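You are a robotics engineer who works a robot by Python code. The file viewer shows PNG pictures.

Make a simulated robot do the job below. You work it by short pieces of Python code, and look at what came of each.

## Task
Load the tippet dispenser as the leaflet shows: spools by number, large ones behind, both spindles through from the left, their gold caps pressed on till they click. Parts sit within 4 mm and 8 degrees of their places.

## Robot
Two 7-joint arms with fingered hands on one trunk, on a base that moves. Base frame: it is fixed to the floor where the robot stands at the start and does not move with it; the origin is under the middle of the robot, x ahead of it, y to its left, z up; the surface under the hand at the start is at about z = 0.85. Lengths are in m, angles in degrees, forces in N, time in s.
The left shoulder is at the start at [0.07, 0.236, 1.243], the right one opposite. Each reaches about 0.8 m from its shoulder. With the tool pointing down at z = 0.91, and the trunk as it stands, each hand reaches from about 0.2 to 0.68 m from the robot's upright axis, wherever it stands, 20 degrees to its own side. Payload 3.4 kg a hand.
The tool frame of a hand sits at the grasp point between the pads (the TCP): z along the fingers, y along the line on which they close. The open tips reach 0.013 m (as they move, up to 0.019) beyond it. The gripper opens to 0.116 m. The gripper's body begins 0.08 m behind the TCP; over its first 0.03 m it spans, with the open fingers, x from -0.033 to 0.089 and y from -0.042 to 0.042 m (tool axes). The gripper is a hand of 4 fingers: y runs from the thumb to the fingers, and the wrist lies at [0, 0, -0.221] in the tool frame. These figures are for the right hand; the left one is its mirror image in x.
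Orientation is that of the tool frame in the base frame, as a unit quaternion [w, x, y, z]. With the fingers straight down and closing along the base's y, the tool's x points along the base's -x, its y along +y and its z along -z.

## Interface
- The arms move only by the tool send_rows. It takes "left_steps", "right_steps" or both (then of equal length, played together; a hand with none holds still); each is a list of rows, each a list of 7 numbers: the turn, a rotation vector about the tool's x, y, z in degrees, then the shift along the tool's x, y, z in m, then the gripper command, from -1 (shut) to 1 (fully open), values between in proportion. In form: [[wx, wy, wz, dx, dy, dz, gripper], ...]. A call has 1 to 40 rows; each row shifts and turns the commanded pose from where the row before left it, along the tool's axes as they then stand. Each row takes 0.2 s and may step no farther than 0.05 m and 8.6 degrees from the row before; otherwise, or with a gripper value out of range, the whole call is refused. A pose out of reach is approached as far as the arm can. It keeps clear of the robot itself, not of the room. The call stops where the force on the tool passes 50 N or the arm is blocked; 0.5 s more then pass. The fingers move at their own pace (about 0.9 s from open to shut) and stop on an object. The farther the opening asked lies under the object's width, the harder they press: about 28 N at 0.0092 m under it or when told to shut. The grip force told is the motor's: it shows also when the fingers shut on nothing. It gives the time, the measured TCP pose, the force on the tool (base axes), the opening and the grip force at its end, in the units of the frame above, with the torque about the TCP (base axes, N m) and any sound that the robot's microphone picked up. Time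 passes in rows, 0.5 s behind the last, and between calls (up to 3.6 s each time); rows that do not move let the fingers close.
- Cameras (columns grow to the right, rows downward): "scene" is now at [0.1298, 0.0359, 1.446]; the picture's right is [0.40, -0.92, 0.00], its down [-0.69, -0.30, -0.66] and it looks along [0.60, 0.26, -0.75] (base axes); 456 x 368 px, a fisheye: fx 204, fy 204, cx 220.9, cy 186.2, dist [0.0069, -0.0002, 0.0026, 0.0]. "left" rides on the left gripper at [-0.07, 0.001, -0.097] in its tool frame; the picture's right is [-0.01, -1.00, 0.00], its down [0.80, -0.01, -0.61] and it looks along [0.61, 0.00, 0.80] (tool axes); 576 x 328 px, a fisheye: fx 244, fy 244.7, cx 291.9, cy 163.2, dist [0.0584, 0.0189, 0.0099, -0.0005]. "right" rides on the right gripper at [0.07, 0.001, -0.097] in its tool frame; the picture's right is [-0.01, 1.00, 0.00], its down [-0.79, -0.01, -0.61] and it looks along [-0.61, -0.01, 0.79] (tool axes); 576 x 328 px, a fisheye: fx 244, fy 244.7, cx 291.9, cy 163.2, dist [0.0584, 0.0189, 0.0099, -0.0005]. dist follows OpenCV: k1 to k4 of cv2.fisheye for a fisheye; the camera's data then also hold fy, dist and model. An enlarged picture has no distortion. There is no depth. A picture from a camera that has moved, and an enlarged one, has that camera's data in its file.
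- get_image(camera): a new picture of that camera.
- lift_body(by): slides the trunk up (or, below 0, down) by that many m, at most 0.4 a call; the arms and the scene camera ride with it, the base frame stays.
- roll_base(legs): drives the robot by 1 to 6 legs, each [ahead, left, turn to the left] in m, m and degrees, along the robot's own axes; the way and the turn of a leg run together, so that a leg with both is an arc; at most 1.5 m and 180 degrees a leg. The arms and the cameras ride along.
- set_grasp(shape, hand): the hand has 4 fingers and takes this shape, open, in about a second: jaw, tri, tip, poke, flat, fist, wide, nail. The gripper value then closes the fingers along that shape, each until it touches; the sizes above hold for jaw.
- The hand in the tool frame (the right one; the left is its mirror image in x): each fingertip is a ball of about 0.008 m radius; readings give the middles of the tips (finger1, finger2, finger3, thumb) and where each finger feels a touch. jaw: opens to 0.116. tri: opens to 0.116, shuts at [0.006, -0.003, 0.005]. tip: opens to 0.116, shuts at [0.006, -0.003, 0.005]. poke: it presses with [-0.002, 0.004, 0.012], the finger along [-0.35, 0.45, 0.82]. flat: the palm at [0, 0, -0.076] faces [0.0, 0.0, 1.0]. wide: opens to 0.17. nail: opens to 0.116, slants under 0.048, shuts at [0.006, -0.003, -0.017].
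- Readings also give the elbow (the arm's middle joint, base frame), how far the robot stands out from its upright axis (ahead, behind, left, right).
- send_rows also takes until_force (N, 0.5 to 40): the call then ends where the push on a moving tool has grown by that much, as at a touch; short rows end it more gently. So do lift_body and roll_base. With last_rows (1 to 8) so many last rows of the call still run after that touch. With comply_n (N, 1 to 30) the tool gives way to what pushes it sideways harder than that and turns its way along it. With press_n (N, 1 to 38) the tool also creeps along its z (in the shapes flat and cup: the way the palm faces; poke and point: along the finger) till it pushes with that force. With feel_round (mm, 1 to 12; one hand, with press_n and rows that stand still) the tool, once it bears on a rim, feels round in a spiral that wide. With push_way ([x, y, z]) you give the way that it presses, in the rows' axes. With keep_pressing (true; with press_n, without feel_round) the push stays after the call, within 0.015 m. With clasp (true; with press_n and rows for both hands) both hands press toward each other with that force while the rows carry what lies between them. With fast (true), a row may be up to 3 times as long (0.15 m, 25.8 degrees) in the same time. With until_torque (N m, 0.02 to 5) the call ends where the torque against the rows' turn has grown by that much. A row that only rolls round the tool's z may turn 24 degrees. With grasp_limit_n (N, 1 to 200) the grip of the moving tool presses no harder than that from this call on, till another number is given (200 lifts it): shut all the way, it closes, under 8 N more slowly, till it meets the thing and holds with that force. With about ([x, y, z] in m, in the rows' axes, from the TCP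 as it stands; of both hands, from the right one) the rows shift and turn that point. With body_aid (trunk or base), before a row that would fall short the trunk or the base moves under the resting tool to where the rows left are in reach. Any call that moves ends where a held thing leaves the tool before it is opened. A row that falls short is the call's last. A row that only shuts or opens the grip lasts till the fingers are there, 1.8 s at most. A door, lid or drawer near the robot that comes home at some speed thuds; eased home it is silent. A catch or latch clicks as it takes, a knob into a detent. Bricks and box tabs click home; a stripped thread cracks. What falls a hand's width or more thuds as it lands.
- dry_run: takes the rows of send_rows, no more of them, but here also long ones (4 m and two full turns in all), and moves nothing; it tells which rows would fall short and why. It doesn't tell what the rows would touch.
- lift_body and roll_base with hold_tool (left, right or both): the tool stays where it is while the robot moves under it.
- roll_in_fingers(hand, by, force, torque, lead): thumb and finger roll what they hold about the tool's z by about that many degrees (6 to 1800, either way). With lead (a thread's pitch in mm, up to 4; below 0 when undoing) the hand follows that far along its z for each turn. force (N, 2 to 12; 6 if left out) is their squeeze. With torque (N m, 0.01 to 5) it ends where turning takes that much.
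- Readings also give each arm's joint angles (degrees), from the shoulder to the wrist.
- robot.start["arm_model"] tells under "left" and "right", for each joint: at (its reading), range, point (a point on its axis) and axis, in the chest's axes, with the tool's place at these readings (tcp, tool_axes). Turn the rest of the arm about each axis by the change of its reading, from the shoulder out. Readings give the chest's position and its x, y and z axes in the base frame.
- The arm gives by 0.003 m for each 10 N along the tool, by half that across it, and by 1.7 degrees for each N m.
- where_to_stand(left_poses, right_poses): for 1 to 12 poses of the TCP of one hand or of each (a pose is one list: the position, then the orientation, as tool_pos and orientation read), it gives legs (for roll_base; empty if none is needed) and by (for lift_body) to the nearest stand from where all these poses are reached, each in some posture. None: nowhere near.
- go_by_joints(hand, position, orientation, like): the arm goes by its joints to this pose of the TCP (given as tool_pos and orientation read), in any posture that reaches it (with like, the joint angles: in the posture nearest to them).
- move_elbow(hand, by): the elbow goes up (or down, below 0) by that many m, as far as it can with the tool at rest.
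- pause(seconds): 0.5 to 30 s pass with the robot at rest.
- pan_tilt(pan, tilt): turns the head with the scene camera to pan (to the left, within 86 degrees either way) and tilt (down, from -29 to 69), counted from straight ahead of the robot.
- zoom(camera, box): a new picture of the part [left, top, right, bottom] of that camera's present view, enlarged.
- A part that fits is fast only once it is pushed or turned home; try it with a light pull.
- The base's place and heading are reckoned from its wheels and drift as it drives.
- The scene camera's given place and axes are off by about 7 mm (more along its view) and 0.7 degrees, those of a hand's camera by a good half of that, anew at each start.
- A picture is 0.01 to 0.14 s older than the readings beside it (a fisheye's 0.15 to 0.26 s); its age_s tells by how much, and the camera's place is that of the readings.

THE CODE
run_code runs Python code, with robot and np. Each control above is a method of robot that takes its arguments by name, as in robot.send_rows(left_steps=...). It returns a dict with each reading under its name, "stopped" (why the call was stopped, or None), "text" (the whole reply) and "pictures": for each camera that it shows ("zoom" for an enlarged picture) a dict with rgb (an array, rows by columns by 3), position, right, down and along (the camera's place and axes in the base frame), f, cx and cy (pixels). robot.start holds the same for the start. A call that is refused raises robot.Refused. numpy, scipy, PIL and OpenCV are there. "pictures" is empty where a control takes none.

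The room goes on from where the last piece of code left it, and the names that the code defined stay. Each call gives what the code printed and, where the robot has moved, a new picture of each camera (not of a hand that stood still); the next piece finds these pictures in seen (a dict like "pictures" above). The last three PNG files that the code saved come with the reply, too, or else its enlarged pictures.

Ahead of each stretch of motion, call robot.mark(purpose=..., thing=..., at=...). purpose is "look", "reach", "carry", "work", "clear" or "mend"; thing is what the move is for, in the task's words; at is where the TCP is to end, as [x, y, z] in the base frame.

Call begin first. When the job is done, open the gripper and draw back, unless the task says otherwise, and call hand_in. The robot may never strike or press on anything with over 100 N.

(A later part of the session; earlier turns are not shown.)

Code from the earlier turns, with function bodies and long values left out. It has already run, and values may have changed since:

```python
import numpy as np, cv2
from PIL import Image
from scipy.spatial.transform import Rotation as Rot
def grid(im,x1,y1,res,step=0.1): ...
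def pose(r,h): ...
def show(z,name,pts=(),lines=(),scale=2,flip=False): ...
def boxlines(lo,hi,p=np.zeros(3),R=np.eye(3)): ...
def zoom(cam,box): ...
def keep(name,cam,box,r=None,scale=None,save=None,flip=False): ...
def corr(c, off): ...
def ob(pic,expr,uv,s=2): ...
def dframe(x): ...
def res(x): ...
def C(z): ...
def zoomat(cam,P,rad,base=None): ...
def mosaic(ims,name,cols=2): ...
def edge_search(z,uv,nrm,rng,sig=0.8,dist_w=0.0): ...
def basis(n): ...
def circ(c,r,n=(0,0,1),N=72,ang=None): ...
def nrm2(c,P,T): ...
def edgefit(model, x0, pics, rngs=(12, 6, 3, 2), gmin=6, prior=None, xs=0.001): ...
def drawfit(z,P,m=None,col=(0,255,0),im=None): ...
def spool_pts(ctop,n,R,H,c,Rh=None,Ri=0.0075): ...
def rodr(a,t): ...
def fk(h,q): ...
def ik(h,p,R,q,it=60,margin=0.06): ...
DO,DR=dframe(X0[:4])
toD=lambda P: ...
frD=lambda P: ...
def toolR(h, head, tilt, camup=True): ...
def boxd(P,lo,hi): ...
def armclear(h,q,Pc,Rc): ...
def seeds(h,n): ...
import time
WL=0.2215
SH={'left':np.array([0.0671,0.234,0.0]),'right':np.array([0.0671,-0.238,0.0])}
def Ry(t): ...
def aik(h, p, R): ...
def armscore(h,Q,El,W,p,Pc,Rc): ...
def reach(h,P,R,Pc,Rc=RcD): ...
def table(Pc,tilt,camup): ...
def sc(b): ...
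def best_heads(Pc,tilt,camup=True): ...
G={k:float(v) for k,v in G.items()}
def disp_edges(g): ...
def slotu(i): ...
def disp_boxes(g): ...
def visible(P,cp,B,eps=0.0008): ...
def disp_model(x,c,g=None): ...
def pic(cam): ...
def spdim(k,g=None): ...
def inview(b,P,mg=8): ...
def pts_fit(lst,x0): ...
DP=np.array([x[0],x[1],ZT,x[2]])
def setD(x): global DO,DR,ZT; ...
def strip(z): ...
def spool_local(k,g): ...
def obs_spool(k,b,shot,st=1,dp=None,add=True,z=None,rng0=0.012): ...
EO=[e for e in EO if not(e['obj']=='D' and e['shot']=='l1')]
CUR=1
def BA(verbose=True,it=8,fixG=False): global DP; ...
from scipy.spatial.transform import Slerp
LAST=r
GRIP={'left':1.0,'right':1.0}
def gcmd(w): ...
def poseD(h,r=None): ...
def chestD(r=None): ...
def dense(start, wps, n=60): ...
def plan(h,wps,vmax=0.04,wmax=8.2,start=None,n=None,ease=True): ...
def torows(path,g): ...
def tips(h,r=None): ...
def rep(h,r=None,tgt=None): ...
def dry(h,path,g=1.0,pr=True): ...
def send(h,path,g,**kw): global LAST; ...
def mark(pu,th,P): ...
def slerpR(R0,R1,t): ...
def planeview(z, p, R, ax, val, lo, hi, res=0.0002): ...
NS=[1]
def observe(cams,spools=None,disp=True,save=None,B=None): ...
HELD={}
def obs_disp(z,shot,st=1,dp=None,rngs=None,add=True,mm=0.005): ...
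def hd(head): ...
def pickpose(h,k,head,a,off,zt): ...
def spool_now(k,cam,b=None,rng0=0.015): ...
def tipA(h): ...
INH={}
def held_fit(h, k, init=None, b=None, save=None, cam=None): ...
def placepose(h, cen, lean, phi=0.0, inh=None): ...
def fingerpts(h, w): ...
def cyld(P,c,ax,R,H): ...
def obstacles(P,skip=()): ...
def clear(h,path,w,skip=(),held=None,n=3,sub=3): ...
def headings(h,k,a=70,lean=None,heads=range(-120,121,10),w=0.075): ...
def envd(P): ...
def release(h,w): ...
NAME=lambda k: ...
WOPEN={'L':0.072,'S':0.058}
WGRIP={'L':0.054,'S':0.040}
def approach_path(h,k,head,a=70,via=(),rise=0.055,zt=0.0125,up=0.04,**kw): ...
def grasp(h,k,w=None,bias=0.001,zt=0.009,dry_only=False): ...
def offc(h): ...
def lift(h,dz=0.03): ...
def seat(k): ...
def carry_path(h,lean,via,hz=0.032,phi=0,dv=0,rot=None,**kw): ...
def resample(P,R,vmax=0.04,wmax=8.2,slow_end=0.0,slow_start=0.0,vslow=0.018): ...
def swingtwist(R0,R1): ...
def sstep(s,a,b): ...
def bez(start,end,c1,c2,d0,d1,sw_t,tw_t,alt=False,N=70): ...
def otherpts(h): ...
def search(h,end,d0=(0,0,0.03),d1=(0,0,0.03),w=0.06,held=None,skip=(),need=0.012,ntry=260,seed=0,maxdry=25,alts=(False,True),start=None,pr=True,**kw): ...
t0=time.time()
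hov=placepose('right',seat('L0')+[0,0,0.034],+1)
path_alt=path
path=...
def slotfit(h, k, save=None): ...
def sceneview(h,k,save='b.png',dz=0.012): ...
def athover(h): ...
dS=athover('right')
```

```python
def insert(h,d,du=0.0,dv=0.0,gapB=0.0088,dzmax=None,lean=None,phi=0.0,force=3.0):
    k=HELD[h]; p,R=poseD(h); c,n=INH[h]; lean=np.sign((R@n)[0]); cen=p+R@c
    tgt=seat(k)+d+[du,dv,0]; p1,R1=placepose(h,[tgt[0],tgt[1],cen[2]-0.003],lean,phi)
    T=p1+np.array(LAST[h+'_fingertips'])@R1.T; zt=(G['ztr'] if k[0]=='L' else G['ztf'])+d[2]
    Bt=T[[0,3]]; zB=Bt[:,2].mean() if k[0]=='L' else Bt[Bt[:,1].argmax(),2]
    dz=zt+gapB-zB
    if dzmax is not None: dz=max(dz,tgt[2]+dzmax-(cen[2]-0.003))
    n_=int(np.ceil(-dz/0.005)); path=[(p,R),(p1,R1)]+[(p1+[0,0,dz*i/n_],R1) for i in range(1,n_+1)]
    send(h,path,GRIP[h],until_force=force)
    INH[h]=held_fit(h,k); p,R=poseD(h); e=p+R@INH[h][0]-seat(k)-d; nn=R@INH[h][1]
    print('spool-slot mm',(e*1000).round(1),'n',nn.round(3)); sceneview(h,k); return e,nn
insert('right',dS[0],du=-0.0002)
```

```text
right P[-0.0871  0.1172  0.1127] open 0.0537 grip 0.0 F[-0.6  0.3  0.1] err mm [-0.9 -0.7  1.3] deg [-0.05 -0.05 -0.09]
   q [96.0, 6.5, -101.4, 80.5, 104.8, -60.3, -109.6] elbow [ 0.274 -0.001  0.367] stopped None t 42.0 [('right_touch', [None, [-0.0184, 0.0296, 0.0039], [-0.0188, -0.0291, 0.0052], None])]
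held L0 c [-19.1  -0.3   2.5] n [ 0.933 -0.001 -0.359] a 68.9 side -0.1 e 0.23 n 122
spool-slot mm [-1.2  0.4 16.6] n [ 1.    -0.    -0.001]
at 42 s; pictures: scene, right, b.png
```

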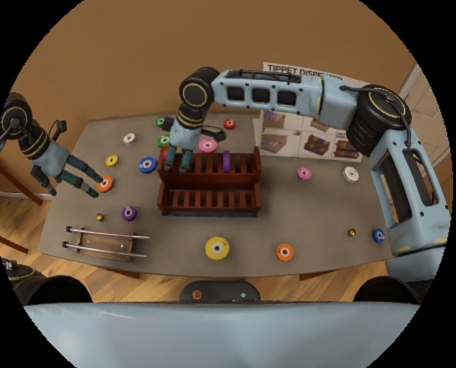

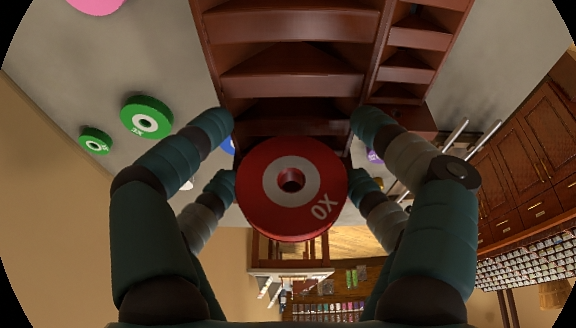

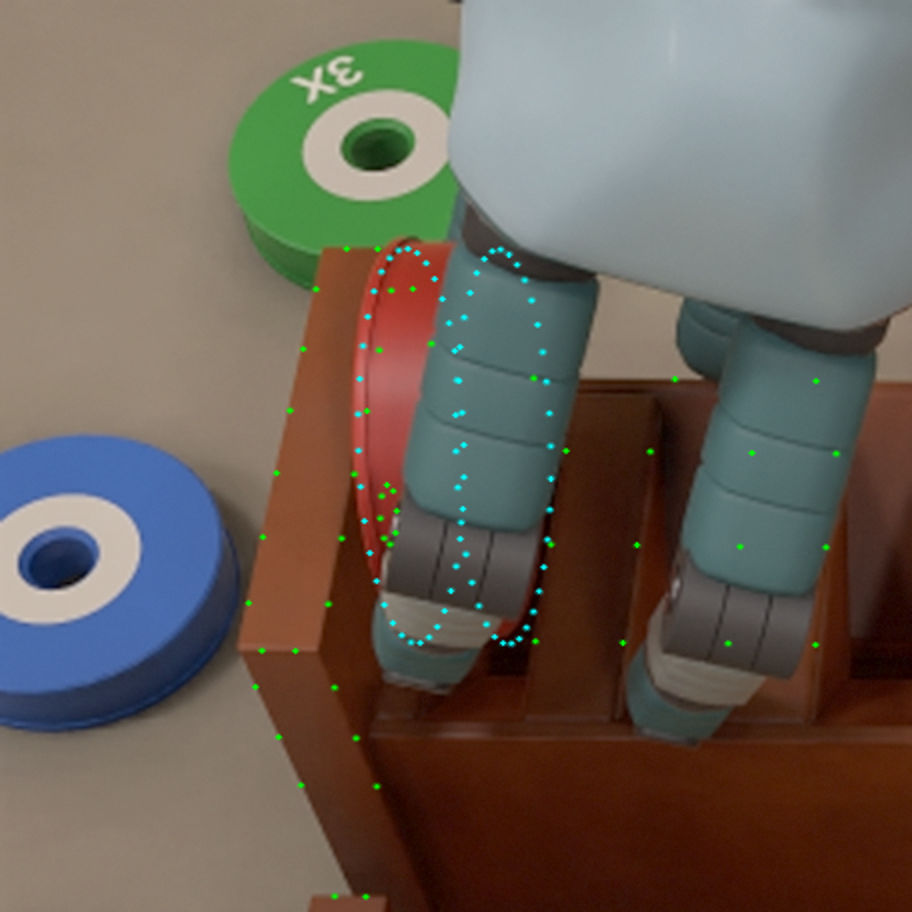

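```python
def rightup(h,deg,dz,n=5,du=0.0,force=4.0,first=0.0):
    k=HELD[h]; p,R=poseD(h); c,nn=INH[h]; lean=np.sign((R@nn)[0]); A=np.array(LAST[h+'_fingertips'])[[1,2]].mean(0); Aw=p+R@A
    ax=R[:,1]*np.sign(R[1,1]); path=[(p,R)]
    if first: path.append((p+[du,0,-first],R))
    for i in range(1,n+1):
        Ri=Rot.from_rotvec(ax*np.radians(-lean*deg*i/n)).as_matrix()@R
        path.append((Aw+[du,0,-first-dz*i/n]-Ri@A,Ri))
    print('tool z',path[0][1][:,2],'->',path[-1][1][:,2])
    send(h,path,GRIP[h],until_force=force)
    p,R=poseD(h); INH[h]=held_fit(h,k,init=(c,R.T@np.array([lean,0,0.]))); e=p+R@INH[h][0]-seat(k)
    print('spool-seat mm',(e*1000).round(1),'n',(R@INH[h][1]).round(3)); offc(h); sceneview(h,k)
rightup('right',15,0.009,du=0.0005,first=0.002)
```

```text
tool z [-0.3606 -0.0002 -0.9327] -> [-0.1069 -0.0005 -0.9943]
right P[-0.0866  0.1164  0.1069] open 0.0543 grip 0.0 F[-0.4  0.6 -0.6] err mm [ 0.1 -0.8  0.2] deg [-0.07  0.15  0.15]
   q [98.7, -6.0, -104.7, 67.7, 106.2, -73.0, -109.4] elbow [ 0.214 -0.009  0.377] stopped None t 43.8 [('right_touch', [None, [-0.019, 0.0288, 0.0047], [-0.0194, -0.0292, 0.0049], None])]
held L0 c [-18.7  -0.7   4. ] n [ 0.98   0.001 -0.199] a 78.5 side 0.1 e 0.46 n 107
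spool-seat mm [-0.  -0.8  4.6] n [0.996 0.    0.091]
centre past the tips by -0.7 mm; tips off mid-plane -0.1 mm
at 44 s; pictures: scene, right, b.png
```

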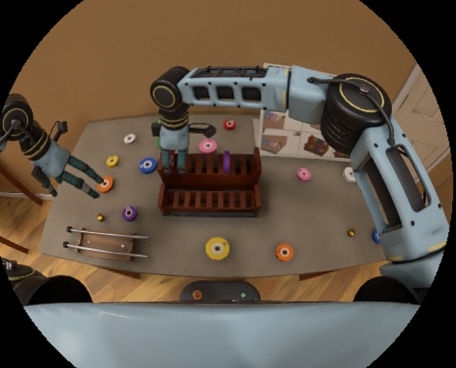

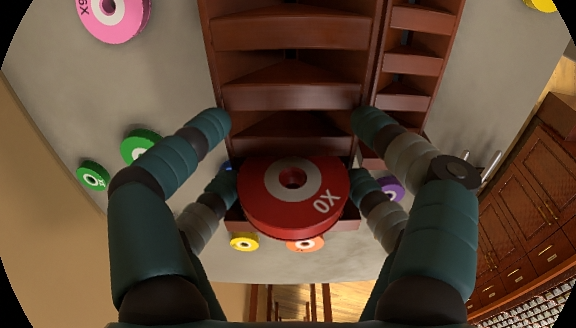

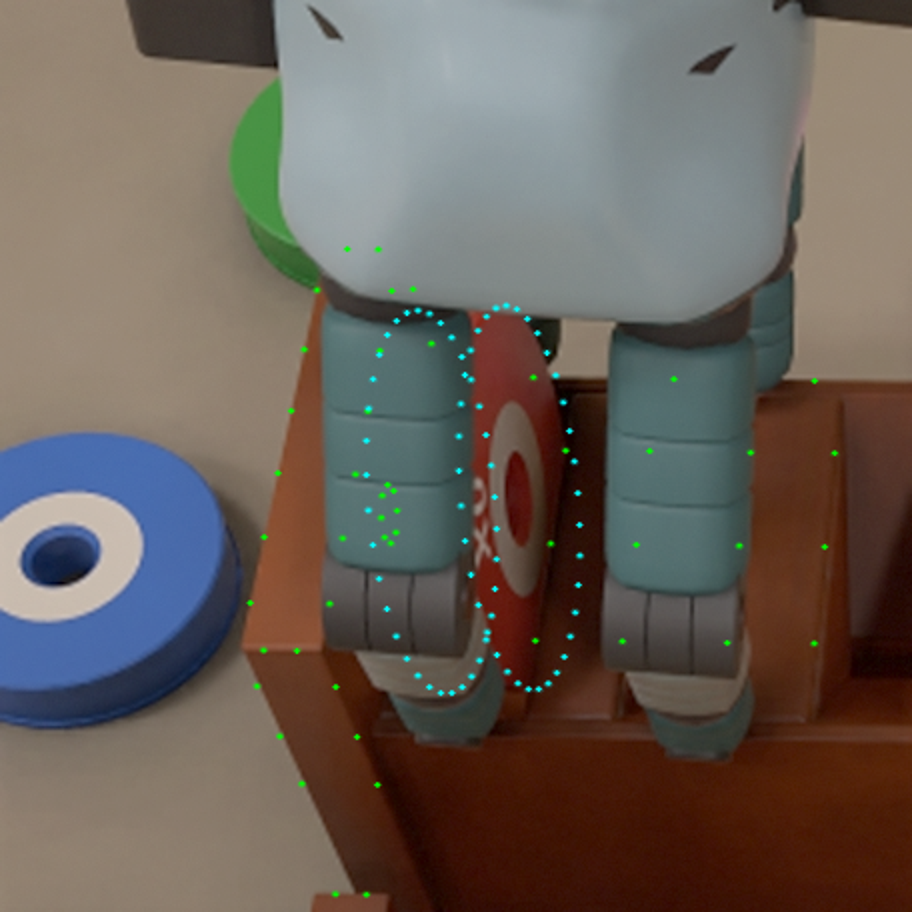

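```python
release('right',0.070)
headings('right','L7',heads=range(-60,91,10))
```

```text
right P[-0.0864  0.1165  0.1071] open 0.0704 grip 0.0 F[0.4 0.3 0.1] err mm [0.1 0.1 0.2] deg [ 0.07 -0.09 -0.  ]
   q [98.7, -6.0, -104.7, 67.7, 106.2, -73.0, -109.4] elbow [ 0.214 -0.009  0.377] stopped None t 44.8 []
-60 reach 1.0 1.0 clear 14 leaf rot 81 [  81.   57. -124.  103.   13.  -94. -136.]
-50 reach 1.0 1.0 clear 19 leaf rot 85 [  78.   65. -122.  108.    1.  -87. -140.]
-40 reach 1.0 1.0 clear 24 leaf rot 89 [  73.   72. -118.  111.  -10.  -77. -144.]
-30 reach 1.0 1.0 clear 30 leaf rot 94 [  79.   78. -126.  113.  -19.  -66. -143.]
-20 reach 1.0 1.0 clear 27 capR rot 100 [  67.   85. -114.  112.  -30.  -53. -142.]
-10 reach 1.0 1.0 clear 29 capR rot 106 [-17.  12.  28. 110.  40. -31.  67.]
0 reach 1.0 1.0 clear 39 S4 rot 112 [-17.  16.  32. 105.  63. -37.  46.]
10 reach 1.0 1.0 clear 35 S4 rot 119 [-14.  20.  34.  99.  79. -46.  31.]
20 reach 1.0 1.0 clear 37 leaf rot 126 [-11.  25.  34.  90.  89. -55.  21.]
30 reach 1.0 1.0 clear 30 leaf rot 134 [ -6.  31.  32.  81.  97. -65.  12.]
40 reach 1.0 1.0 clear 24 leaf rot 141 [  0.  37.  28.  69. 102. -75.   4.]
50 reach 1.0 1.0 clear 19 leaf rot 149 [ 11.  43.  19.  54. 106. -85.  -5.]
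60 reach 0.8 1.0 clear 14 leaf rot 156 [ 30.  47.   1.  31. 108. -95. -17.]
at 45 s; pictures: scene, right
```

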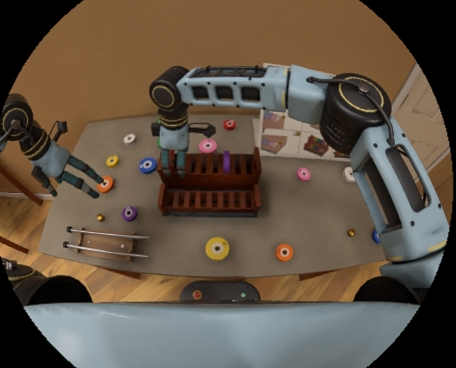

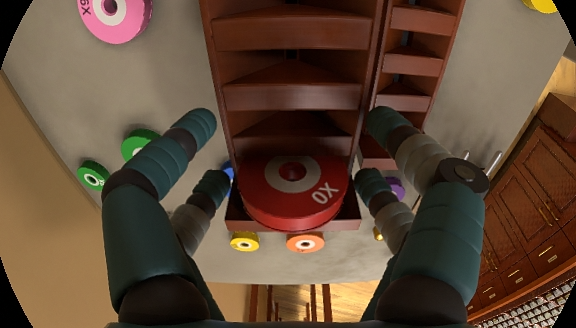

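```python
def goto_pick(h,k,head,a=70,rise=0.04,up=0.025,go=True,w=None,**kw):
    tg=pickpose(h,k,head,a,0,0.0135); w=w or WOPEN[k[0]]
    path=search(h,tg,d0=(0,0,rise),d1=(0,0,up),w=w,vmax=0.045,wmax=8.3,slow_end=0.025,slow_start=0.02,**kw)
    if path and go:
        mark('reach',NAME(k),tg[0]); N=len(path)-1; g=np.full(N,GRIP[h]); g[3:]=np.linspace(GRIP[h],gcmd(w),max(N-3,1)+0)[:N-3] if abs(GRIP[h]-gcmd(w))>0.1 else GRIP[h]
        if abs(GRIP[h]-gcmd(w))>0.1: g[3:]=np.interp(np.arange(N-3),[0,max(1,(N-3)*0.6)],[GRIP[h],gcmd(w)])
        send(h,path,g)
    return path
path=goto_pick('right','L7',-50,a=72)
```

```text
path ok: 18 rows, 0.68 m (direct 0.59), alt False, 144 cands, 0 dry fails [(5.7, 'L0', 'row 1', 'pt 0'), (5.8, 'table', 'row 18', 'pt 10'), (6.3, 'L7', 'row 18', 'pt 0')]
right P[0.4999 0.153  0.03  ] open 0.0703 grip 0.0 F[-0.5  0.7  0.4] err mm [ 0.6  1.3 -2.8] deg [-0.05  0.29 -0.07]
   q [80.1, 64.1, -125.4, 108.5, 0.4, -88.8, -138.2] elbow [ 0.508 -0.138  0.302] stopped None t 49.6 []
at 50 s; pictures: scene, right
```

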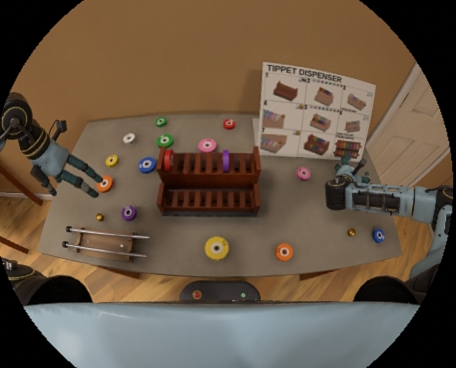

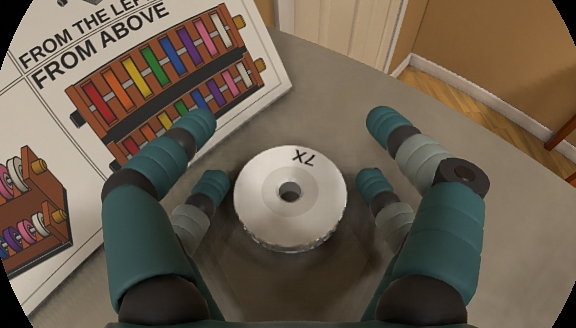

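```python
if grasp('right','L7',bias=-0.0005,zt=0.0095): lift('right',0.025)
Image.fromarray(pic('right')['rgb']).save('a.png')
```

```text
seen [0.4942 0.1479 0.0139] map [0.4978 0.1506 0.014 ] dz -0.8 e 0.27 n 118
shift mm [-4.5 -4.2 -1.2]
right P[0.4952 0.148  0.0302] open 0.0499 grip 0.1 F[-0.2  0.4  0. ] err mm [-0.1 -0.8  1.4] deg [0. 0. 0.]
   q [79.6, 64.0, -125.4, 109.5, 0.2, -89.9, -137.8] elbow [ 0.505 -0.137  0.304] stopped None t 51.1 [('right_touch', [None, [-0.018, 0.0289, 0.0053], [-0.019, -0.0286, 0.0038], None])]
held L7 c [-22.8   0.2   4.7] n [ 0.954 -0.005 -0.3  ] a 72.5 side -0.3 e 0.28 n 125
touch ok True [[0.0196, 0.0306, 0.0037], [-0.0187, 0.0346, 0.0054], [-0.0188, -0.0353, 0.0044], [0.0182, -0.0313, 0.0036]]
centre past the tips by -1.4 mm; tips off mid-plane 3.8 mm
right P[0.494  0.1491 0.0543] open 0.0545 grip 0.0 F[ 0.6  0.3 -0.2] err mm [-1.2  1.2 -0.9] deg [-0.06  0.03  0.03]
   q [82.6, 67.2, -124.3, 113.6, 0.9, -90.8, -141.7] elbow [ 0.514 -0.151  0.309] stopped None t 52.1 [('right_touch', [None, [-0.0173, 0.0281, 0.0046], [-0.0192, -0.0288, 0.0036], None])]
held L7 c [-20.4   2.1   4.4] n [ 0.956 -0.008 -0.294] a 72.9 side -0.5 e 0.33 n 120
centre past the tips by -1.3 mm; tips off mid-plane 0.8 mm
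at 52 s; pictures: scene, right, a.png
```

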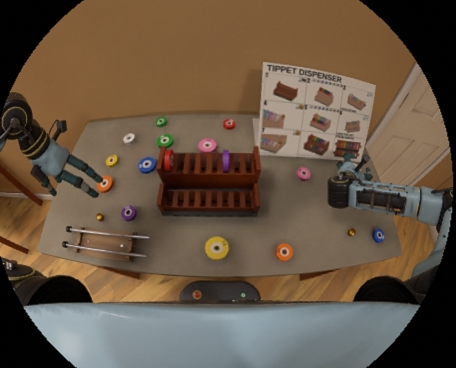

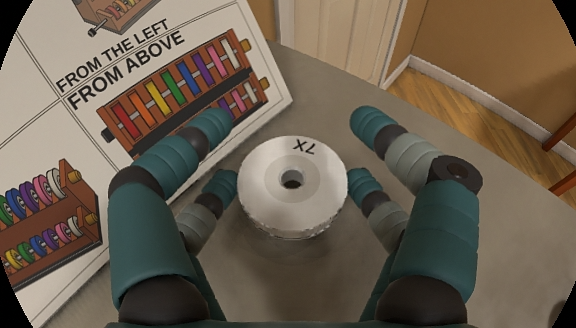

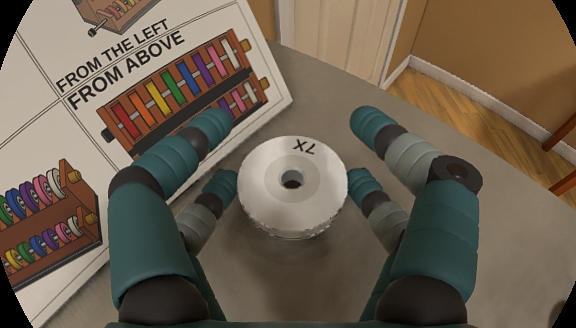

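```python
BA()
def goto_hover(h,lean,hz=0.034,phi=0,dv=0,tau=0,go=True,**kw):
    k=HELD[h]; p1,R1=placepose(h,seat(k)+[0,dv,hz],lean,phi)
    if tau:
        c,n=INH[h]; cen=p1+R1@c; Rt=Rot.from_rotvec(R1[:,1]*np.sign(R1[1,1])*np.radians(-lean*tau)).as_matrix(); R1=Rt@R1
        cen=cen+[-lean*(spdim(k)[0]-0.002)*np.sin(np.radians(tau)),0,0]; p1=cen-R1@c
    path=search(h,(p1,R1),d0=(0,0,0.004),d1=(0,0,0.018),w=WGRIP[k[0]],held=k,vmax=0.04,wmax=8,slow_end=0.03,**kw)
    if path and go:
        mark('carry',NAME(k),p1+[0,0,-0.028]); send(h,path,GRIP[h]); return athover(h)
    return path
dS=goto_hover('right',+1)
```

```text
scene [ -3.8  -0.4  13.7 -15.9   3.5  -7.3] +- [0.4 0.4 0.5 0.8 0.8 0.8]
right [ 0.5 -3.2  3.  -2.8  1.2  2.4] +- [0.2 0.2 0.3 0.6 0.6 0.7]
left [ 0.3  0.4  6.9 -0.7 -4.4  0.9] +- [0.6 0.7 0.6 2.  1.3 1.2]
DP [0.4703 0.352  0.8497 0.1979] +- [0.2 0.3 0.3 0.7]
{'L': 131.6, 'tw': 11.7, 'Wb': 157.5, 'f0': 3.2, 'f1': 66.9, 'hf': 67.6, 'r0': 78.0, 'r1': 155.6, 'hr': 117.5, 'vf': 35.1, 'zf': 49.8, 'vr': 117.0, 'zr': 99.6, 'tr1': 152.4, 'ztr': 90.7, 'p': 29.9, 'd': 13.6, 'zdf': 40.4, 'zdr': 90.4, 'Rhole': 4.6, 'RL': 29.5, 'RS': 22.6, 'HS': 13.8, 'RhL': 15.0, 'RhS': 11.5, 'Ri': 7.4}
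worst [(0.4, 'D', 'r4'), (0.41, 'D', 'r1'), (0.43, 'D', 'l2'), (0.5, 'D', 'r7')] median 0.21005887811660306
shots {'l1': (0.1, 0.8), 'l2': (0.1, 1.0), 'r0': (0.8, 0.7), 'r1': (1.0, 0.5), 'r2': (0.5, 0.4), 'r4': (0.8, 1.1), 'r5': (0.8, 1.6), 'r6': (0.5, 0.7), 'r7': (0.4, 0.8), 'r8': (0.8, 0.7), 's0': (0.5, 0.6), 's1': (0.2, 1.5), 's2': (0.2, 0.9), 's3': (0.3, 0.8)}
path ok: 16 rows, 0.42 m (direct 0.38), alt False, 164 cands, 0 dry fails [(4.0, 'disp', 'row 16', 'pt 30'), (30.6, 'table', 'row 1', 'pt 71'), (39.2, 'leaf', 'row 1', 'pt 0')]
right P[0.127  0.1174 0.1314] open 0.0542 grip 0.1 F[-0.6  0.7 -1.1] err mm [ 1.5 -1.6 -0.4] deg [ 0.04 -0.31  0.15]
   q [85.5, 44.4, -84.7, 105.1, 95.7, -78.2, -119.7] elbow [ 0.442 -0.057  0.329] stopped None t 55.8 [('right_touch', [None, [-0.0178, 0.0291, 0.0049], [-0.0194, -0.0284, 0.0044], None])]
held L7 c [-20.9   2.    7.3] n [ 0.946 -0.002 -0.323] a 71.2 side -0.1 e 0.25 n 98
centre past the tips by 2.1 mm; tips off mid-plane 2.7 mm
spool-seat mm [ 0.1 -1.5 30.8] n [ 0.999 -0.004  0.036]
slot offset by hand cam mm [-0.4 -1.6 -0.8] rot deg [-0.35  0.18  0.05] e 0.31 n 65
at 56 s; pictures: scene, right, a.png, b.png
```

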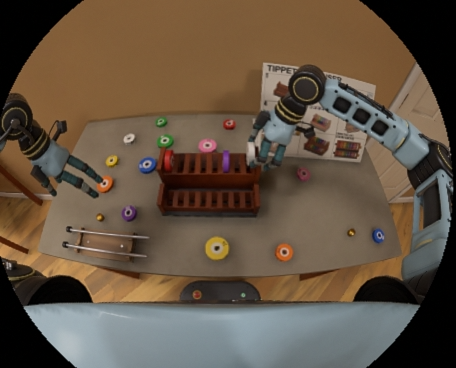

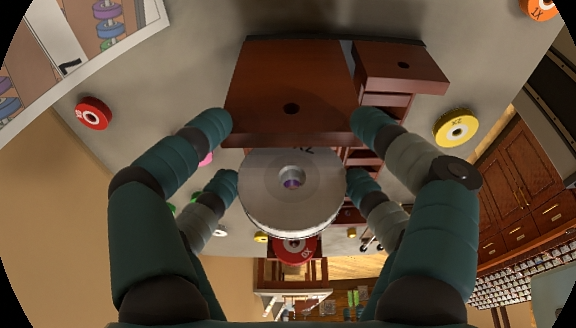

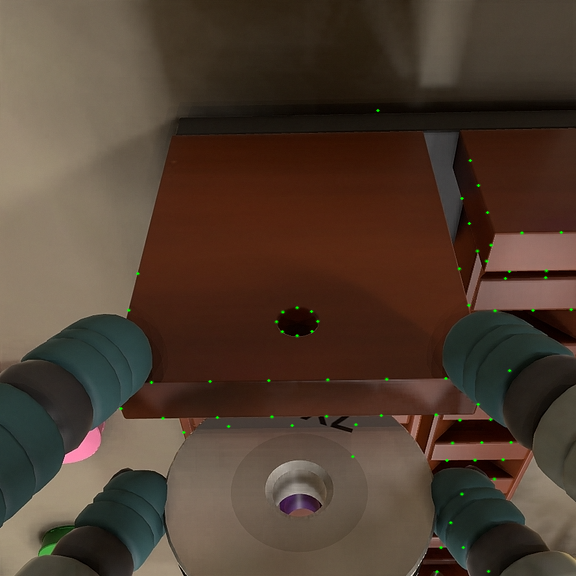

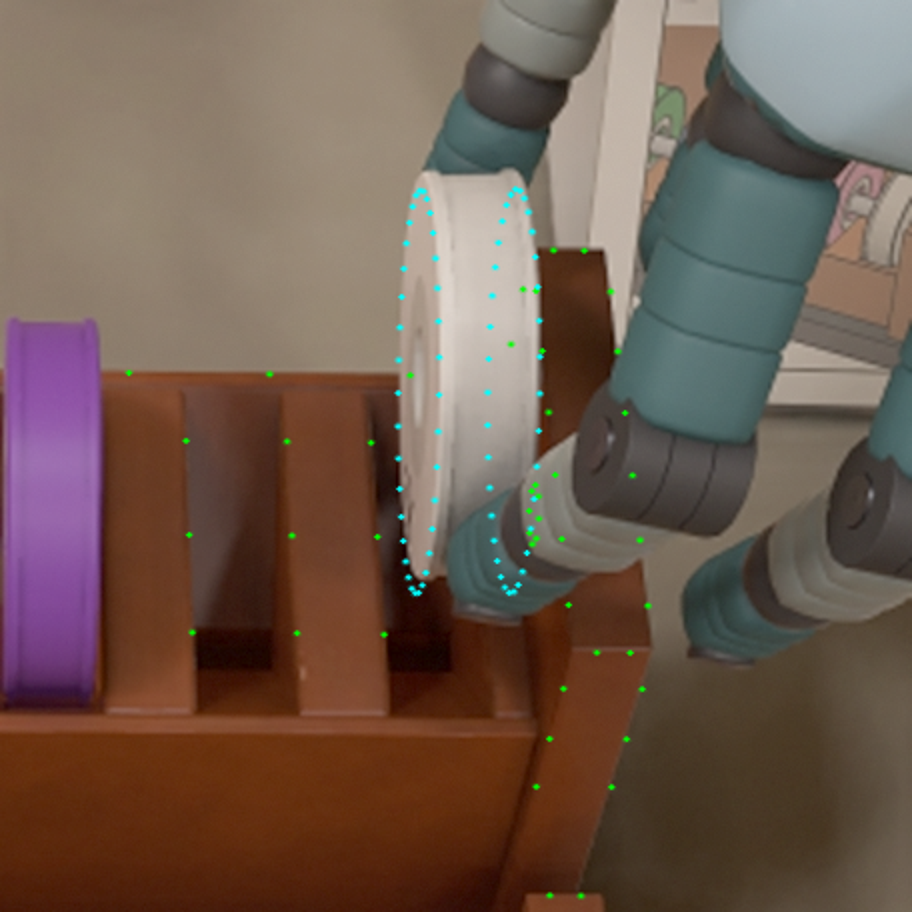

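```python
e,nn=insert('right',dS[0],du=0.0001)
```

```text
right P[0.1246 0.1181 0.1078] open 0.0542 grip 0.1 F[ 0.1 -0.5 -0.3] err mm [-2.   0.7 -1.4] deg [-0.11  0.15 -0.29]
   q [84.9, 45.4, -87.6, 105.1, 95.9, -73.4, -121.3] elbow [ 0.443 -0.061  0.323] stopped None t 57.3 [('right_touch', [None, [-0.018, 0.0291, 0.005], [-0.019, -0.0295, 0.0036], None])]
held L7 c [-21.2   2.2   6.1] n [ 0.958 -0.018 -0.285] a 73.4 side -1.0 e 0.41 n 58
spool-slot mm [-1.8  0.5 10.1] n [ 0.999  0.011 -0.042]
at 57 s; pictures: scene, right, b.png
```

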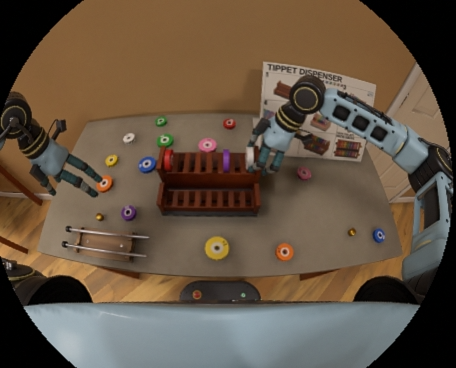

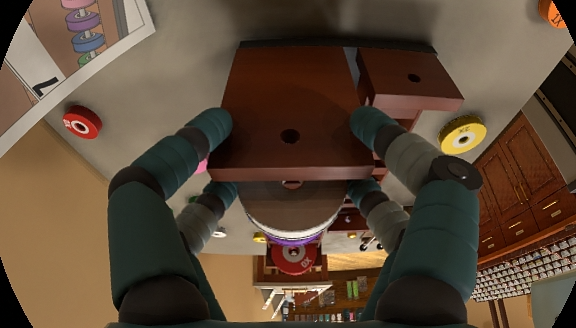

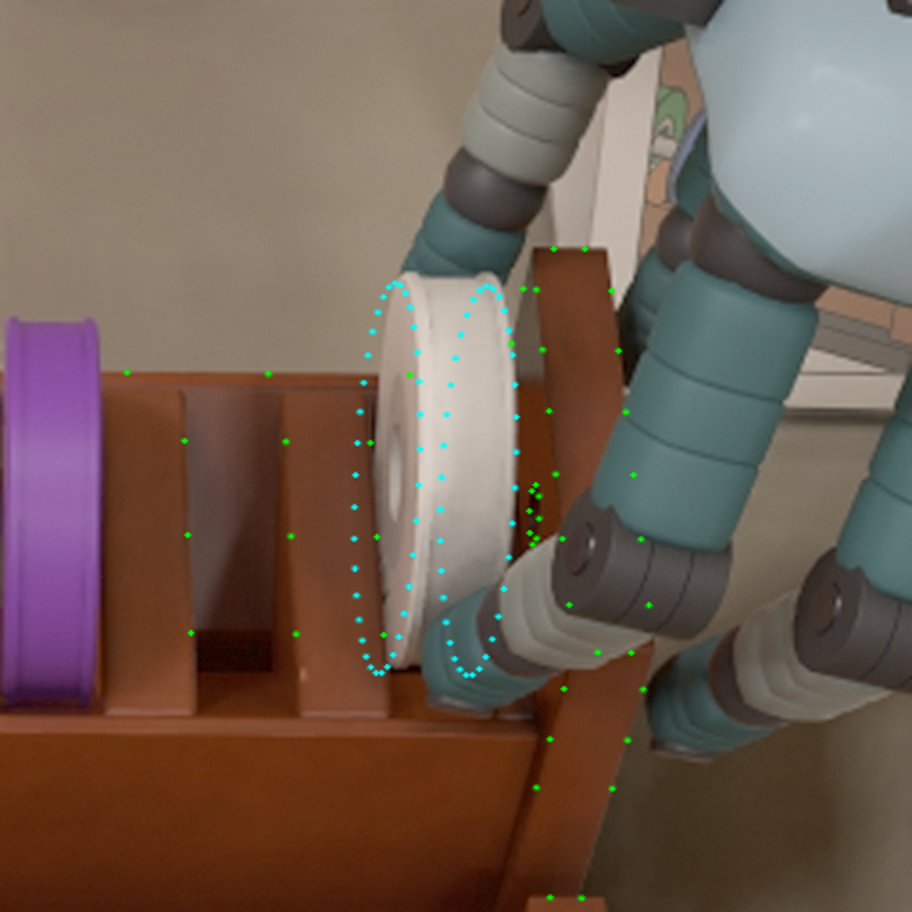

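```python
p,R=poseD('right'); send('right',[(p,R),(p+[0.0003,0,-0.004],R),(p+[0.0005,0,-0.0075],R)],GRIP['right'],until_force=3.0)
release('right',0.070)
for h in ('right','left'):
    print(h); headings(h,'L2',heads=list(range(70,131,10)) if h=='right' else range(-130,-69,10))
print('L1'); headings('left','L1')
```

```text
right P[0.1264 0.1159 0.1024] open 0.0542 grip 0.1 F[-0.8  1.6  0.9] err mm [ 1.3 -2.2  2.1] deg [0.01 0.01 0.09]
   q [84.1, 45.5, -87.9, 105.2, 95.1, -72.7, -121.4] elbow [ 0.447 -0.064  0.319] stopped None t 58.5 [('right_touch', [None, [-0.0181, 0.0293, 0.0052], [-0.0196, -0.0291, 0.0036], None])]
right P[0.1255 0.1178 0.1016] open 0.0691 grip 0.1 F[-0.5 -0.7  0. ] err mm [-0.9  1.9 -0.8] deg [-0.01 -0.01 -0.09]
   q [84.1, 45.6, -87.9, 105.2, 95.2, -72.7, -121.4] elbow [ 0.446 -0.062  0.32 ] stopped None t 59.3 []
right
80 reach 0.5 0.0 clear 22 S1 rot 173 [  75.   53. -135.  133.  -77.  -19. -146.]
90 reach 0.8 0.3 clear 21 S1 rot 180 [-31.  -1.  -8. 129.  64. -87.   9.]
100 reach 0.9 0.6 clear 23 disp rot 173 [  56.   57. -104.  123.  142.  -22.  -11.]
110 reach 0.2 0.9 clear 13 disp rot 165 [ -15.   -3.   -9.  117.   67. -107.    7.]
left
L1
-90 reach 0.8 1.0 clear 18 S2 rot 109 [  69.   56. -119.   35.    1.  100.  137.]
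-80 reach 1.0 1.0 clear 21 S2 rot 102 [ 21.  58. -24.  53. 133. -94. -20.]
-70 reach 1.0 1.0 clear 24 S2 rot 96 [  3.  52.   3.  66. 123. -87. -10.]
-60 reach 1.0 1.0 clear 29 S2 rot 90 [-13.  57.   6.  77. 133. -71.  -8.]
-50 reach 0.7 1.0 clear 24 rest rot 84 [-24.  54.  16.  88. 131. -59.  -3.]
-40 reach 0.1 1.0 clear 7 rest rot 79 [-24.  35.  28.  97. 109. -60.  10.]
50 reach 0.2 0.7 clear 7 S5 rot 84 [   9.   56.  -49.  120.  -26.  -98. -167.]
at 59 s; pictures: scene, right
```

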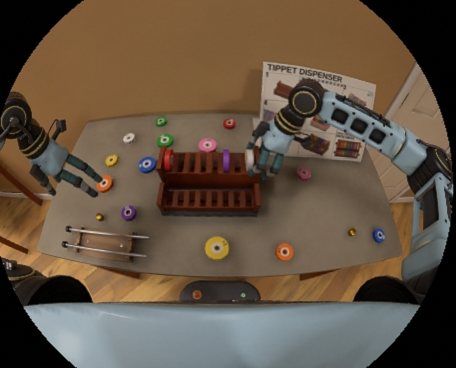

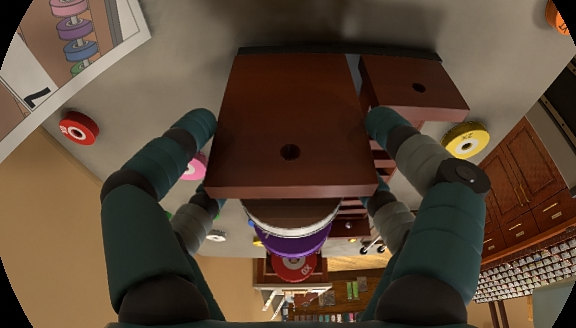

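```python
def gramp(h,N,w,skip=3):
    g=np.full(N,GRIP[h]); 
    if abs(GRIP[h]-gcmd(w))>0.08: g[skip:]=np.interp(np.arange(N-skip),[-1,max(1,(N-skip)*0.6)],[GRIP[h],gcmd(w)])
    return g
def send2(pl,gl,pr,gr,**kw):
    global LAST
    L=torows(pl,gl); Rr=torows(pr,gr); n=max(len(L),len(Rr))
    L+=[[0,0,0,0,0,0,L[-1][6]]]*(n-len(L)); Rr+=[[0,0,0,0,0,0,Rr[-1][6]]]*(n-len(Rr))
    LAST=robot.send_rows(left_steps=L,right_steps=Rr,**kw); GRIP['left']=L[-1][6]; GRIP['right']=Rr[-1][6]
    rep('left',tgt=pl[-1]); rep('right',tgt=pr[-1])
pr=goto_pick('right','L2',95,a=71,rise=0.045,go=False)
pl=goto_pick('left','L1',-65,a=70,rise=0.002,go=False)
```

```text
path ok: 27 rows, 0.39 m (direct 0.24), alt False, 22 cands, 1 dry fails [(3.3, 'disp', 'row 1', 'pt 30'), (5.8, 'table', 'row 27', 'pt 0'), (6.4, 'L7', 'row 1', 'pt 10')]
no path; 242 cands; ends clear 0.138 0.021, wrist dist 0.292 0.499
   (False, 'left hand would fall short: row 11, 12, 13 (row 11: joint 7 at its end (1 is at the shoulder); short by 0.006 m and 3.0 degrees; another posture of the arm reaches the last pose; with body_a')
   (False, 'left hand would fall short: row 11, 12, 13, 14, 15 (row 11: joint 7 at its end (1 is at the shoulder); short by 0.006 m and 3.0 degrees; another posture of the arm reaches the last pose; wit')
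   (False, 'left hand would fall short: row 11, 12, 13, 14, 15 (row 11: joint 3, 7 at its end (1 is at the shoulder); short by 0.004 m and 2.0 degrees; another posture of the arm reaches the last pose; ')
   (False, 'left hand would fall short: row 11, 12, 13 (row 11: joint 7 at its end (1 is at the shoulder); short by 0.006 m and 3.0 degrees; another posture of the arm reaches the last pose; with body_a')
   (False, 'left hand would fall short: row 14, 15 (row 14: joint 7 at its end (1 is at the shoulder); short by 0.017 m and 1.0 degrees; another posture of the arm reaches the last pose; with body_aid t')
at 59 s; pictures: scene
```

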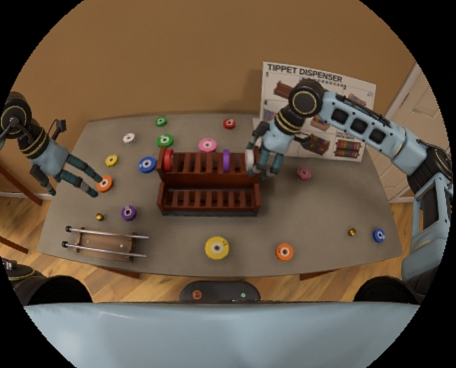

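```python
def iksols(h,P,R,minsc=0.5):
    Pc,Rc=chestD(); p=Rc.T@(P-Pc); s=aik(h,p,Rc.T@R)
    if s is None: return np.zeros((0,7)),None
    Q,El,W=s; c,mg=armscore(h,Q,El,W,p,Pc,Rc); sc_=np.minimum(np.minimum(c/0.03,mg/20),1); m=sc_>=minsc
    return Q[m],(Pc+El@Rc.T)[m]
def jpath(h,q0,q1,n=20):
    Pc,Rc=chestD(); out=[]
    for t in np.linspace(0,1,n):
        p,R,_,_=fk(h,q0+(q1-q0)*t); out.append((Pc+Rc@p,Rc@R))
    return out
q0=np.radians(LAST['left_joint angles'])
for head,a in [(-65,70),(-50,68)]:
    tg=pickpose('left','L1',head,a,0,0.11); Q,El=iksols('left',*tg); m=Q[:,5]<0; Q=Q[m]; El=El[m]
    i=np.argsort(np.abs(Q-q0).max(1)+0.2*np.abs(Q-q0).sum(1))[:12:3]
    for j in i:
        jp=jpath('left',q0,Q[j]); P=np.array([p for p,_ in jp]); print(head,np.degrees(Q[j]).round(0),El[j].round(2),'len %.2f'%np.linalg.norm(np.diff(P,axis=0),axis=1).sum(),P.min(0).round(2),P.max(0).round(2),clear('left',jp,0.116,n=1))
for k in ('L1','L4','L3','L6'):
    print(k); headings('left',k,a=64,heads=range(-100,61,20))
```

```text
-65 [ -33.  114.  -17.   86. -153.  -69.  -43.] [-0.45 -0.2   0.41] len 0.42 [-0.39 -0.02  0.13] [-0.3   0.23  0.19] [(91.2, 'capL', 'row 19', 'pt 20')]
-65 [ -39.  122.  -20.   86. -142.  -73.  -50.] [-0.44 -0.17  0.43] len 0.40 [-0.4  -0.02  0.13] [-0.3   0.22  0.19] [(91.3, 'capL', 'row 19', 'pt 20')]
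-65 [ -44.  130.  -24.   86. -131.  -79.  -56.] [-0.42 -0.14  0.44] len 0.39 [-0.41 -0.02  0.13] [-0.3   0.21  0.19] [(88.4, 'L1', 'row 18', 'pt 20')]
-65 [ -1.  43.  28.  86. 109. -94.  14.] [-0.4  -0.25  0.15] len 1.13 [-0.48 -0.02  0.13] [-0.15  0.27  0.48] [(69.4, 'L1', 'row 17', 'pt 20')]
-50 [  -5.  112.  -40.  101. -150.  -50.  -43.] [-0.46 -0.25  0.42] len 0.34 [-0.38 -0.02  0.13] [-0.3   0.19  0.19] [(96.1, 'capL', 'row 19', 'pt 21')]
-50 [ -19.  120.  -35.  101. -137.  -55.  -51.] [-0.44 -0.21  0.45] len 0.32 [-0.38 -0.02  0.13] [-0.3   0.18  0.19] [(93.3, 'L1', 'row 18', 'pt 20')]
-50 [ -28.  128.  -34.  101. -125.  -62.  -58.] [-0.43 -0.18  0.47] len 0.30 [-0.38 -0.02  0.13] [-0.3   0.17  0.19] [(87.9, 'L1', 'row 17', 'pt 20')]
-50 [ -36.  136.  -35.  101. -115.  -70.  -63.] [-0.4  -0.15  0.48] len 0.29 [-0.39 -0.02  0.12] [-0.3   0.16  0.19] [(79.6, 'L1', 'row 15', 'pt 20')]
L1
-100 reach 0.5 0.7 clear 14 S2 rot 114 [  74.   49. -128.   28.   -1.  105.  133.]
-80 reach 1.0 1.0 clear 21 S2 rot 99 [ 15.  55.  -9.  60. 119. -94. -13.]
-60 reach 1.0 1.0 clear 29 S2 rot 85 [-10.  46.  18.  82. 111. -79.   3.]
-40 reach 0.7 1.0 clear 26 capL rot 74 [-25.  38.  28. 100. 102. -59.  18.]
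-20 reach 0.4 1.0 clear 23 capL rot 67 [-21.  12.  36. 115.  71. -59.  35.]
0 reach 0.3 0.5 clear 9 capL rot 64 [-27.   5.  28. 125.  44. -43.  60.]
20 reach 0.4 0.3 clear 3 capL rot 67 [-28.   2.  16. 129.  -2. -40. 103.]
40 reach 0.7 0.4 clear 19 capL rot 74 [  38.   72.  -81.  126.  -11.  -89. -156.]
60 reach 0.5 0.7 clear 20 disp rot 86 [  86.   53. -129.  117.   23. -104. -128.]
L4
-100 reach 1.0 1.0 clear 17 S2 rot 114 [ 57.  39. -65.  37. 132. -95. -22.]
-80 reach 1.0 1.0 clear 28 S2 rot 99 [ 23.  34.  -6.  69.  97. -88.   3.]
-60 reach 1.0 1.0 clear 20 L1 rot 85 [  6.  46. -10.  90. 106. -57.  17.]
-40 reach 1.0 1.0 clear 25 disp rot 74 [ -7.  50.  -9. 106.  88. -32.  44.]
-20 reach 1.0 0.9 clear 24 disp rot 67 [ -7.  57. -20. 117.  15. -23. 127.]
0 reach 0.9 0.7 clear 15 disp rot 64 [  85.   61. -129.  122.  -16.  -60. -154.]
L3
-60 reach 1.0 1.0 clear 15 L4 rot 85 [ 31.  26. -12.  63.  88. -66.  15.]
-40 reach 1.0 1.0 clear 10 L4 rot 74 [ 23.  39. -28.  84.  83. -34.  46.]
-20 reach 0.8 0.8 clear 10 L4 rot 67 [ 19.  39. -32.  96.  27. -29. 107.]
L6
-80 reach 0.8 1.0 clear 29 disp rot 99 [ 40.  14. -25.  55.  88. -71.   9.]
at 59 s; pictures: none, as the robot has not moved
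```

```python
res_=[]; fin=pickpose('left','L1',-60,68,0,0.0135)
rg=np.random.default_rng(1)
for it in range(250):
    head=rg.uniform(-65,-15); a=rg.uniform(55,90); P=np.array([rg.uniform(-0.45,-0.33),rg.uniform(0.05,0.22),rg.uniform(0.17,0.24)]); R=toolR('left',head,a)
    Q,El=iksols('left',P,R,0.8)
    if len(Q)==0: continue
    m=(Q[:,5]<-0.4)&(Q[:,4]>0.9)&(np.abs(Q[:,6])<1.3)
    if not m.any(): continue
    Q=Q[m]; j=np.argmin(np.abs(Q-q0)[:,:4].sum(1)); jp=jpath('left',q0,Q[j],12); X=np.array([p for p,_ in jp])
    d=X-X[0]; e=X[-1]-X[0]; t=np.clip(d@e/(e@e),0,1); dev=np.linalg.norm(d-t[:,None]*e,axis=1).max()
    L=np.linalg.norm(np.diff(X,axis=0),axis=1).sum()+np.linalg.norm(P-fin[0])
    res_.append((L,dev,head,a,P,Q[j],X.min(0),X.max(0)))
res_.sort(key=lambda r:r[0])
for r_ in res_[:6]: print('%.2f dev %.2f head %.0f a %.0f'%r_[:4],r_[4].round(3),np.degrees(r_[5]).round(0),r_[6].round(2),r_[7].round(2))
```

```text
0.82 dev 0.23 head -19 a 56 [-0.387  0.128  0.174] [ 78. 111. -89. 120. 109. -25.  66.] [-0.4  -0.02  0.18] [-0.16  0.18  0.37]
0.87 dev 0.24 head -31 a 66 [-0.347  0.119  0.18 ] [  88.  112. -102.  119.  143.  -25.   24.] [-0.39 -0.03  0.18] [-0.16  0.17  0.39]
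0.90 dev 0.24 head -34 a 56 [-0.336  0.159  0.204] [ 29. 107. -41. 112. 143. -28.  37.] [-0.36 -0.02  0.19] [-0.14  0.22  0.39]
0.90 dev 0.23 head -23 a 57 [-0.351  0.188  0.235] [ 24. 106. -31. 112. 122. -24.  66.] [-0.36 -0.02  0.19] [-0.14  0.22  0.4 ]
0.90 dev 0.24 head -27 a 68 [-0.373  0.115  0.197] [ 85. 115. -97. 119. 146. -24.  23.] [-0.41 -0.03  0.19] [-0.16  0.17  0.4 ]
0.91 dev 0.24 head -32 a 60 [-0.359  0.149  0.208] [ 58. 106. -68. 112. 142. -29.  34.] [-0.39 -0.02  0.19] [-0.15  0.2   0.4 ]
at 59 s; pictures: none, as the robot has not moved
```

```python
def pickclear(h,k,tg,w=0.072,gone=()):
    Pt,Rr=fingerpts(h,w); P=tg[0]+Pt@tg[1].T; o=obstacles(P,(k,)+tuple(gone))
    return sorted((round(float((d-Rr).min())*1000),n) for n,d in o.items() if n!='table')[0]
for k,gone in [('L1',()),('L4',('L1',)),('L3',('L1','L4')),('L6',('L1','L4','L3')),('S2',('L1','L4','L3')),('S7',('L1','L4','L3','S2')),('S3',('L1','L4','L3','S2','S7')),('S5',('L1',))]:
    for a in (70,62):
        o=''
        for head in range(-110,71,10):
            tg=pickpose('left',k,head,a,0,0.0095); Q,El=iksols('left',*tg,0.35)
            if len(Q)==0: continue
            m=(Q[:,5]>0.15)&(Q[:,6]<-1.0)&(Q[:,4]<0.8); cl=pickclear('left',k,tg,gone=gone)
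            if m.any() and cl[0]>6: o+=' %d(j7 %.0f)'%(head,np.degrees(Q[m,6].max()))
        print(k,a,o)
```

```text
L1 70 
L1 62  -40(j7 -158) -30(j7 -149) -20(j7 -132) -10(j7 -67) 0(j7 -70)
L4 70  -50(j7 -162) -40(j7 -153) -30(j7 -114)
L4 62  -60(j7 -159) -50(j7 -149) -40(j7 -131) -30(j7 -59) -20(j7 -70)
L3 70  -50(j7 -161) -40(j7 -147) -30(j7 -91) -20(j7 -75)
L3 62  -60(j7 -163) -50(j7 -149) -40(j7 -129) -30(j7 -62) -20(j7 -59)
L6 70 
L6 62 
S2 70  -30(j7 -162) -20(j7 -147) -10(j7 -91)
S2 62  -40(j7 -158) -30(j7 -146) -20(j7 -124) -10(j7 -61) 0(j7 -68)
S7 70  -30(j7 -158) -20(j7 -139) -10(j7 -68)
S7 62  -40(j7 -160) -30(j7 -145) -20(j7 -114) -10(j7 -60)
S3 70  -30(j7 -156) -20(j7 -111) -10(j7 -82)
S3 62  -40(j7 -163) -30(j7 -139) -20(j7 -79) -10(j7 -61)
S5 70 
S5 62
at 59 s; pictures: none, as the robot has not moved
```

```python
mark('reach',NAME('L2'),pr[-1][0]); send('right',pr,GRIP['right'])
z=zoomat('scene',frD([0,0.1,0.09]),0.15,pic('scene')); show(z,'a.png')
```

```text
right P[ 0.0225 -0.0903  0.0325] open 0.0696 grip 0.0 F[-0.2 -0.5  0.2] err mm [ 1.4 -0.2 -0.3] deg [0.41 0.31 0.45]
   q [48.7, 60.3, -99.3, 125.5, 140.4, -17.9, -13.2] elbow [ 0.494 -0.157  0.234] stopped None t 65.3 []
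at 65 s; pictures: scene, right, a.png
```

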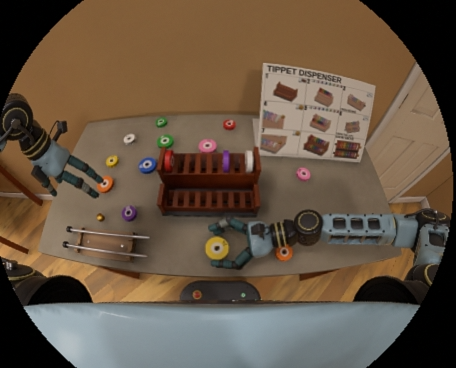

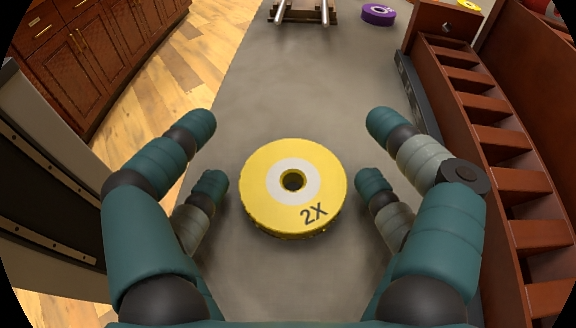

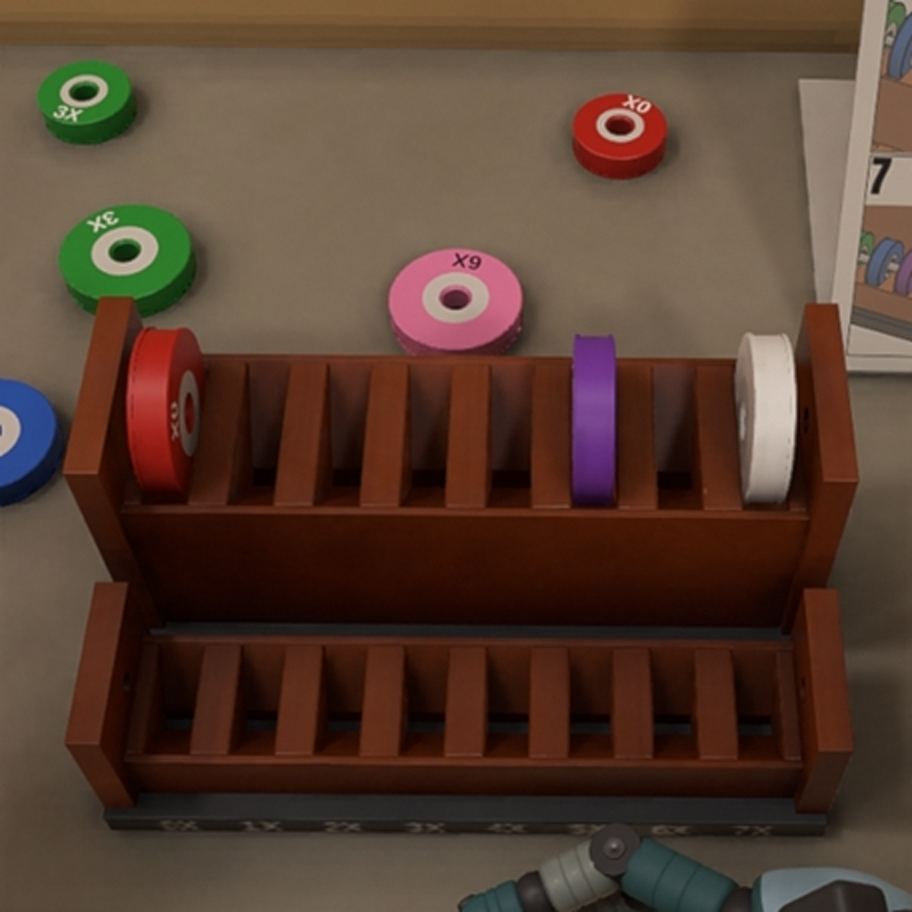

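```python
def quatB(RD):
    q=Rot.from_matrix(DR@RD).as_quat(); return [float(q[3]),float(q[0]),float(q[1]),float(q[2])]
mark('reach',NAME('L1'),pickpose('left','L1',-60,68,0,0.0135)[0])
LAST=robot.set_grasp(shape='tip',hand='left')
r_=res_[0]; tg=(r_[4],toolR('left',r_[2],r_[3]))
try:
    LAST=robot.go_by_joints(hand='left',position=[float(x) for x in frD(tg[0])],orientation=quatB(tg[1]),like=[float(x) for x in np.degrees(r_[5])])
    rep('left',tgt=tg); rep('right')
except robot.Refused as e: print('refused',e)
```

```text
left P[-0.3876  0.1277  0.1743] open 0.1159 grip 0.1 F[-0.3 -0.6  0.5] err mm [-1.  -0.4 -0. ] deg [-0.05  0.08  0.16]
   q [71.7, 111.2, -84.4, 120.4, 111.4, -22.2, 64.4] elbow [-0.469 -0.346  0.366] stopped None t 70.6 []
right P[ 0.0211 -0.0912  0.032 ] open 0.0696 grip 0.0 F[-0.4  0.8  0.7]
   q [49.6, 60.5, -100.0, 126.1, 139.9, -17.5, -12.2] elbow [ 0.493 -0.158  0.235] stopped None t 70.6 []
at 71 s; pictures: scene, left
```

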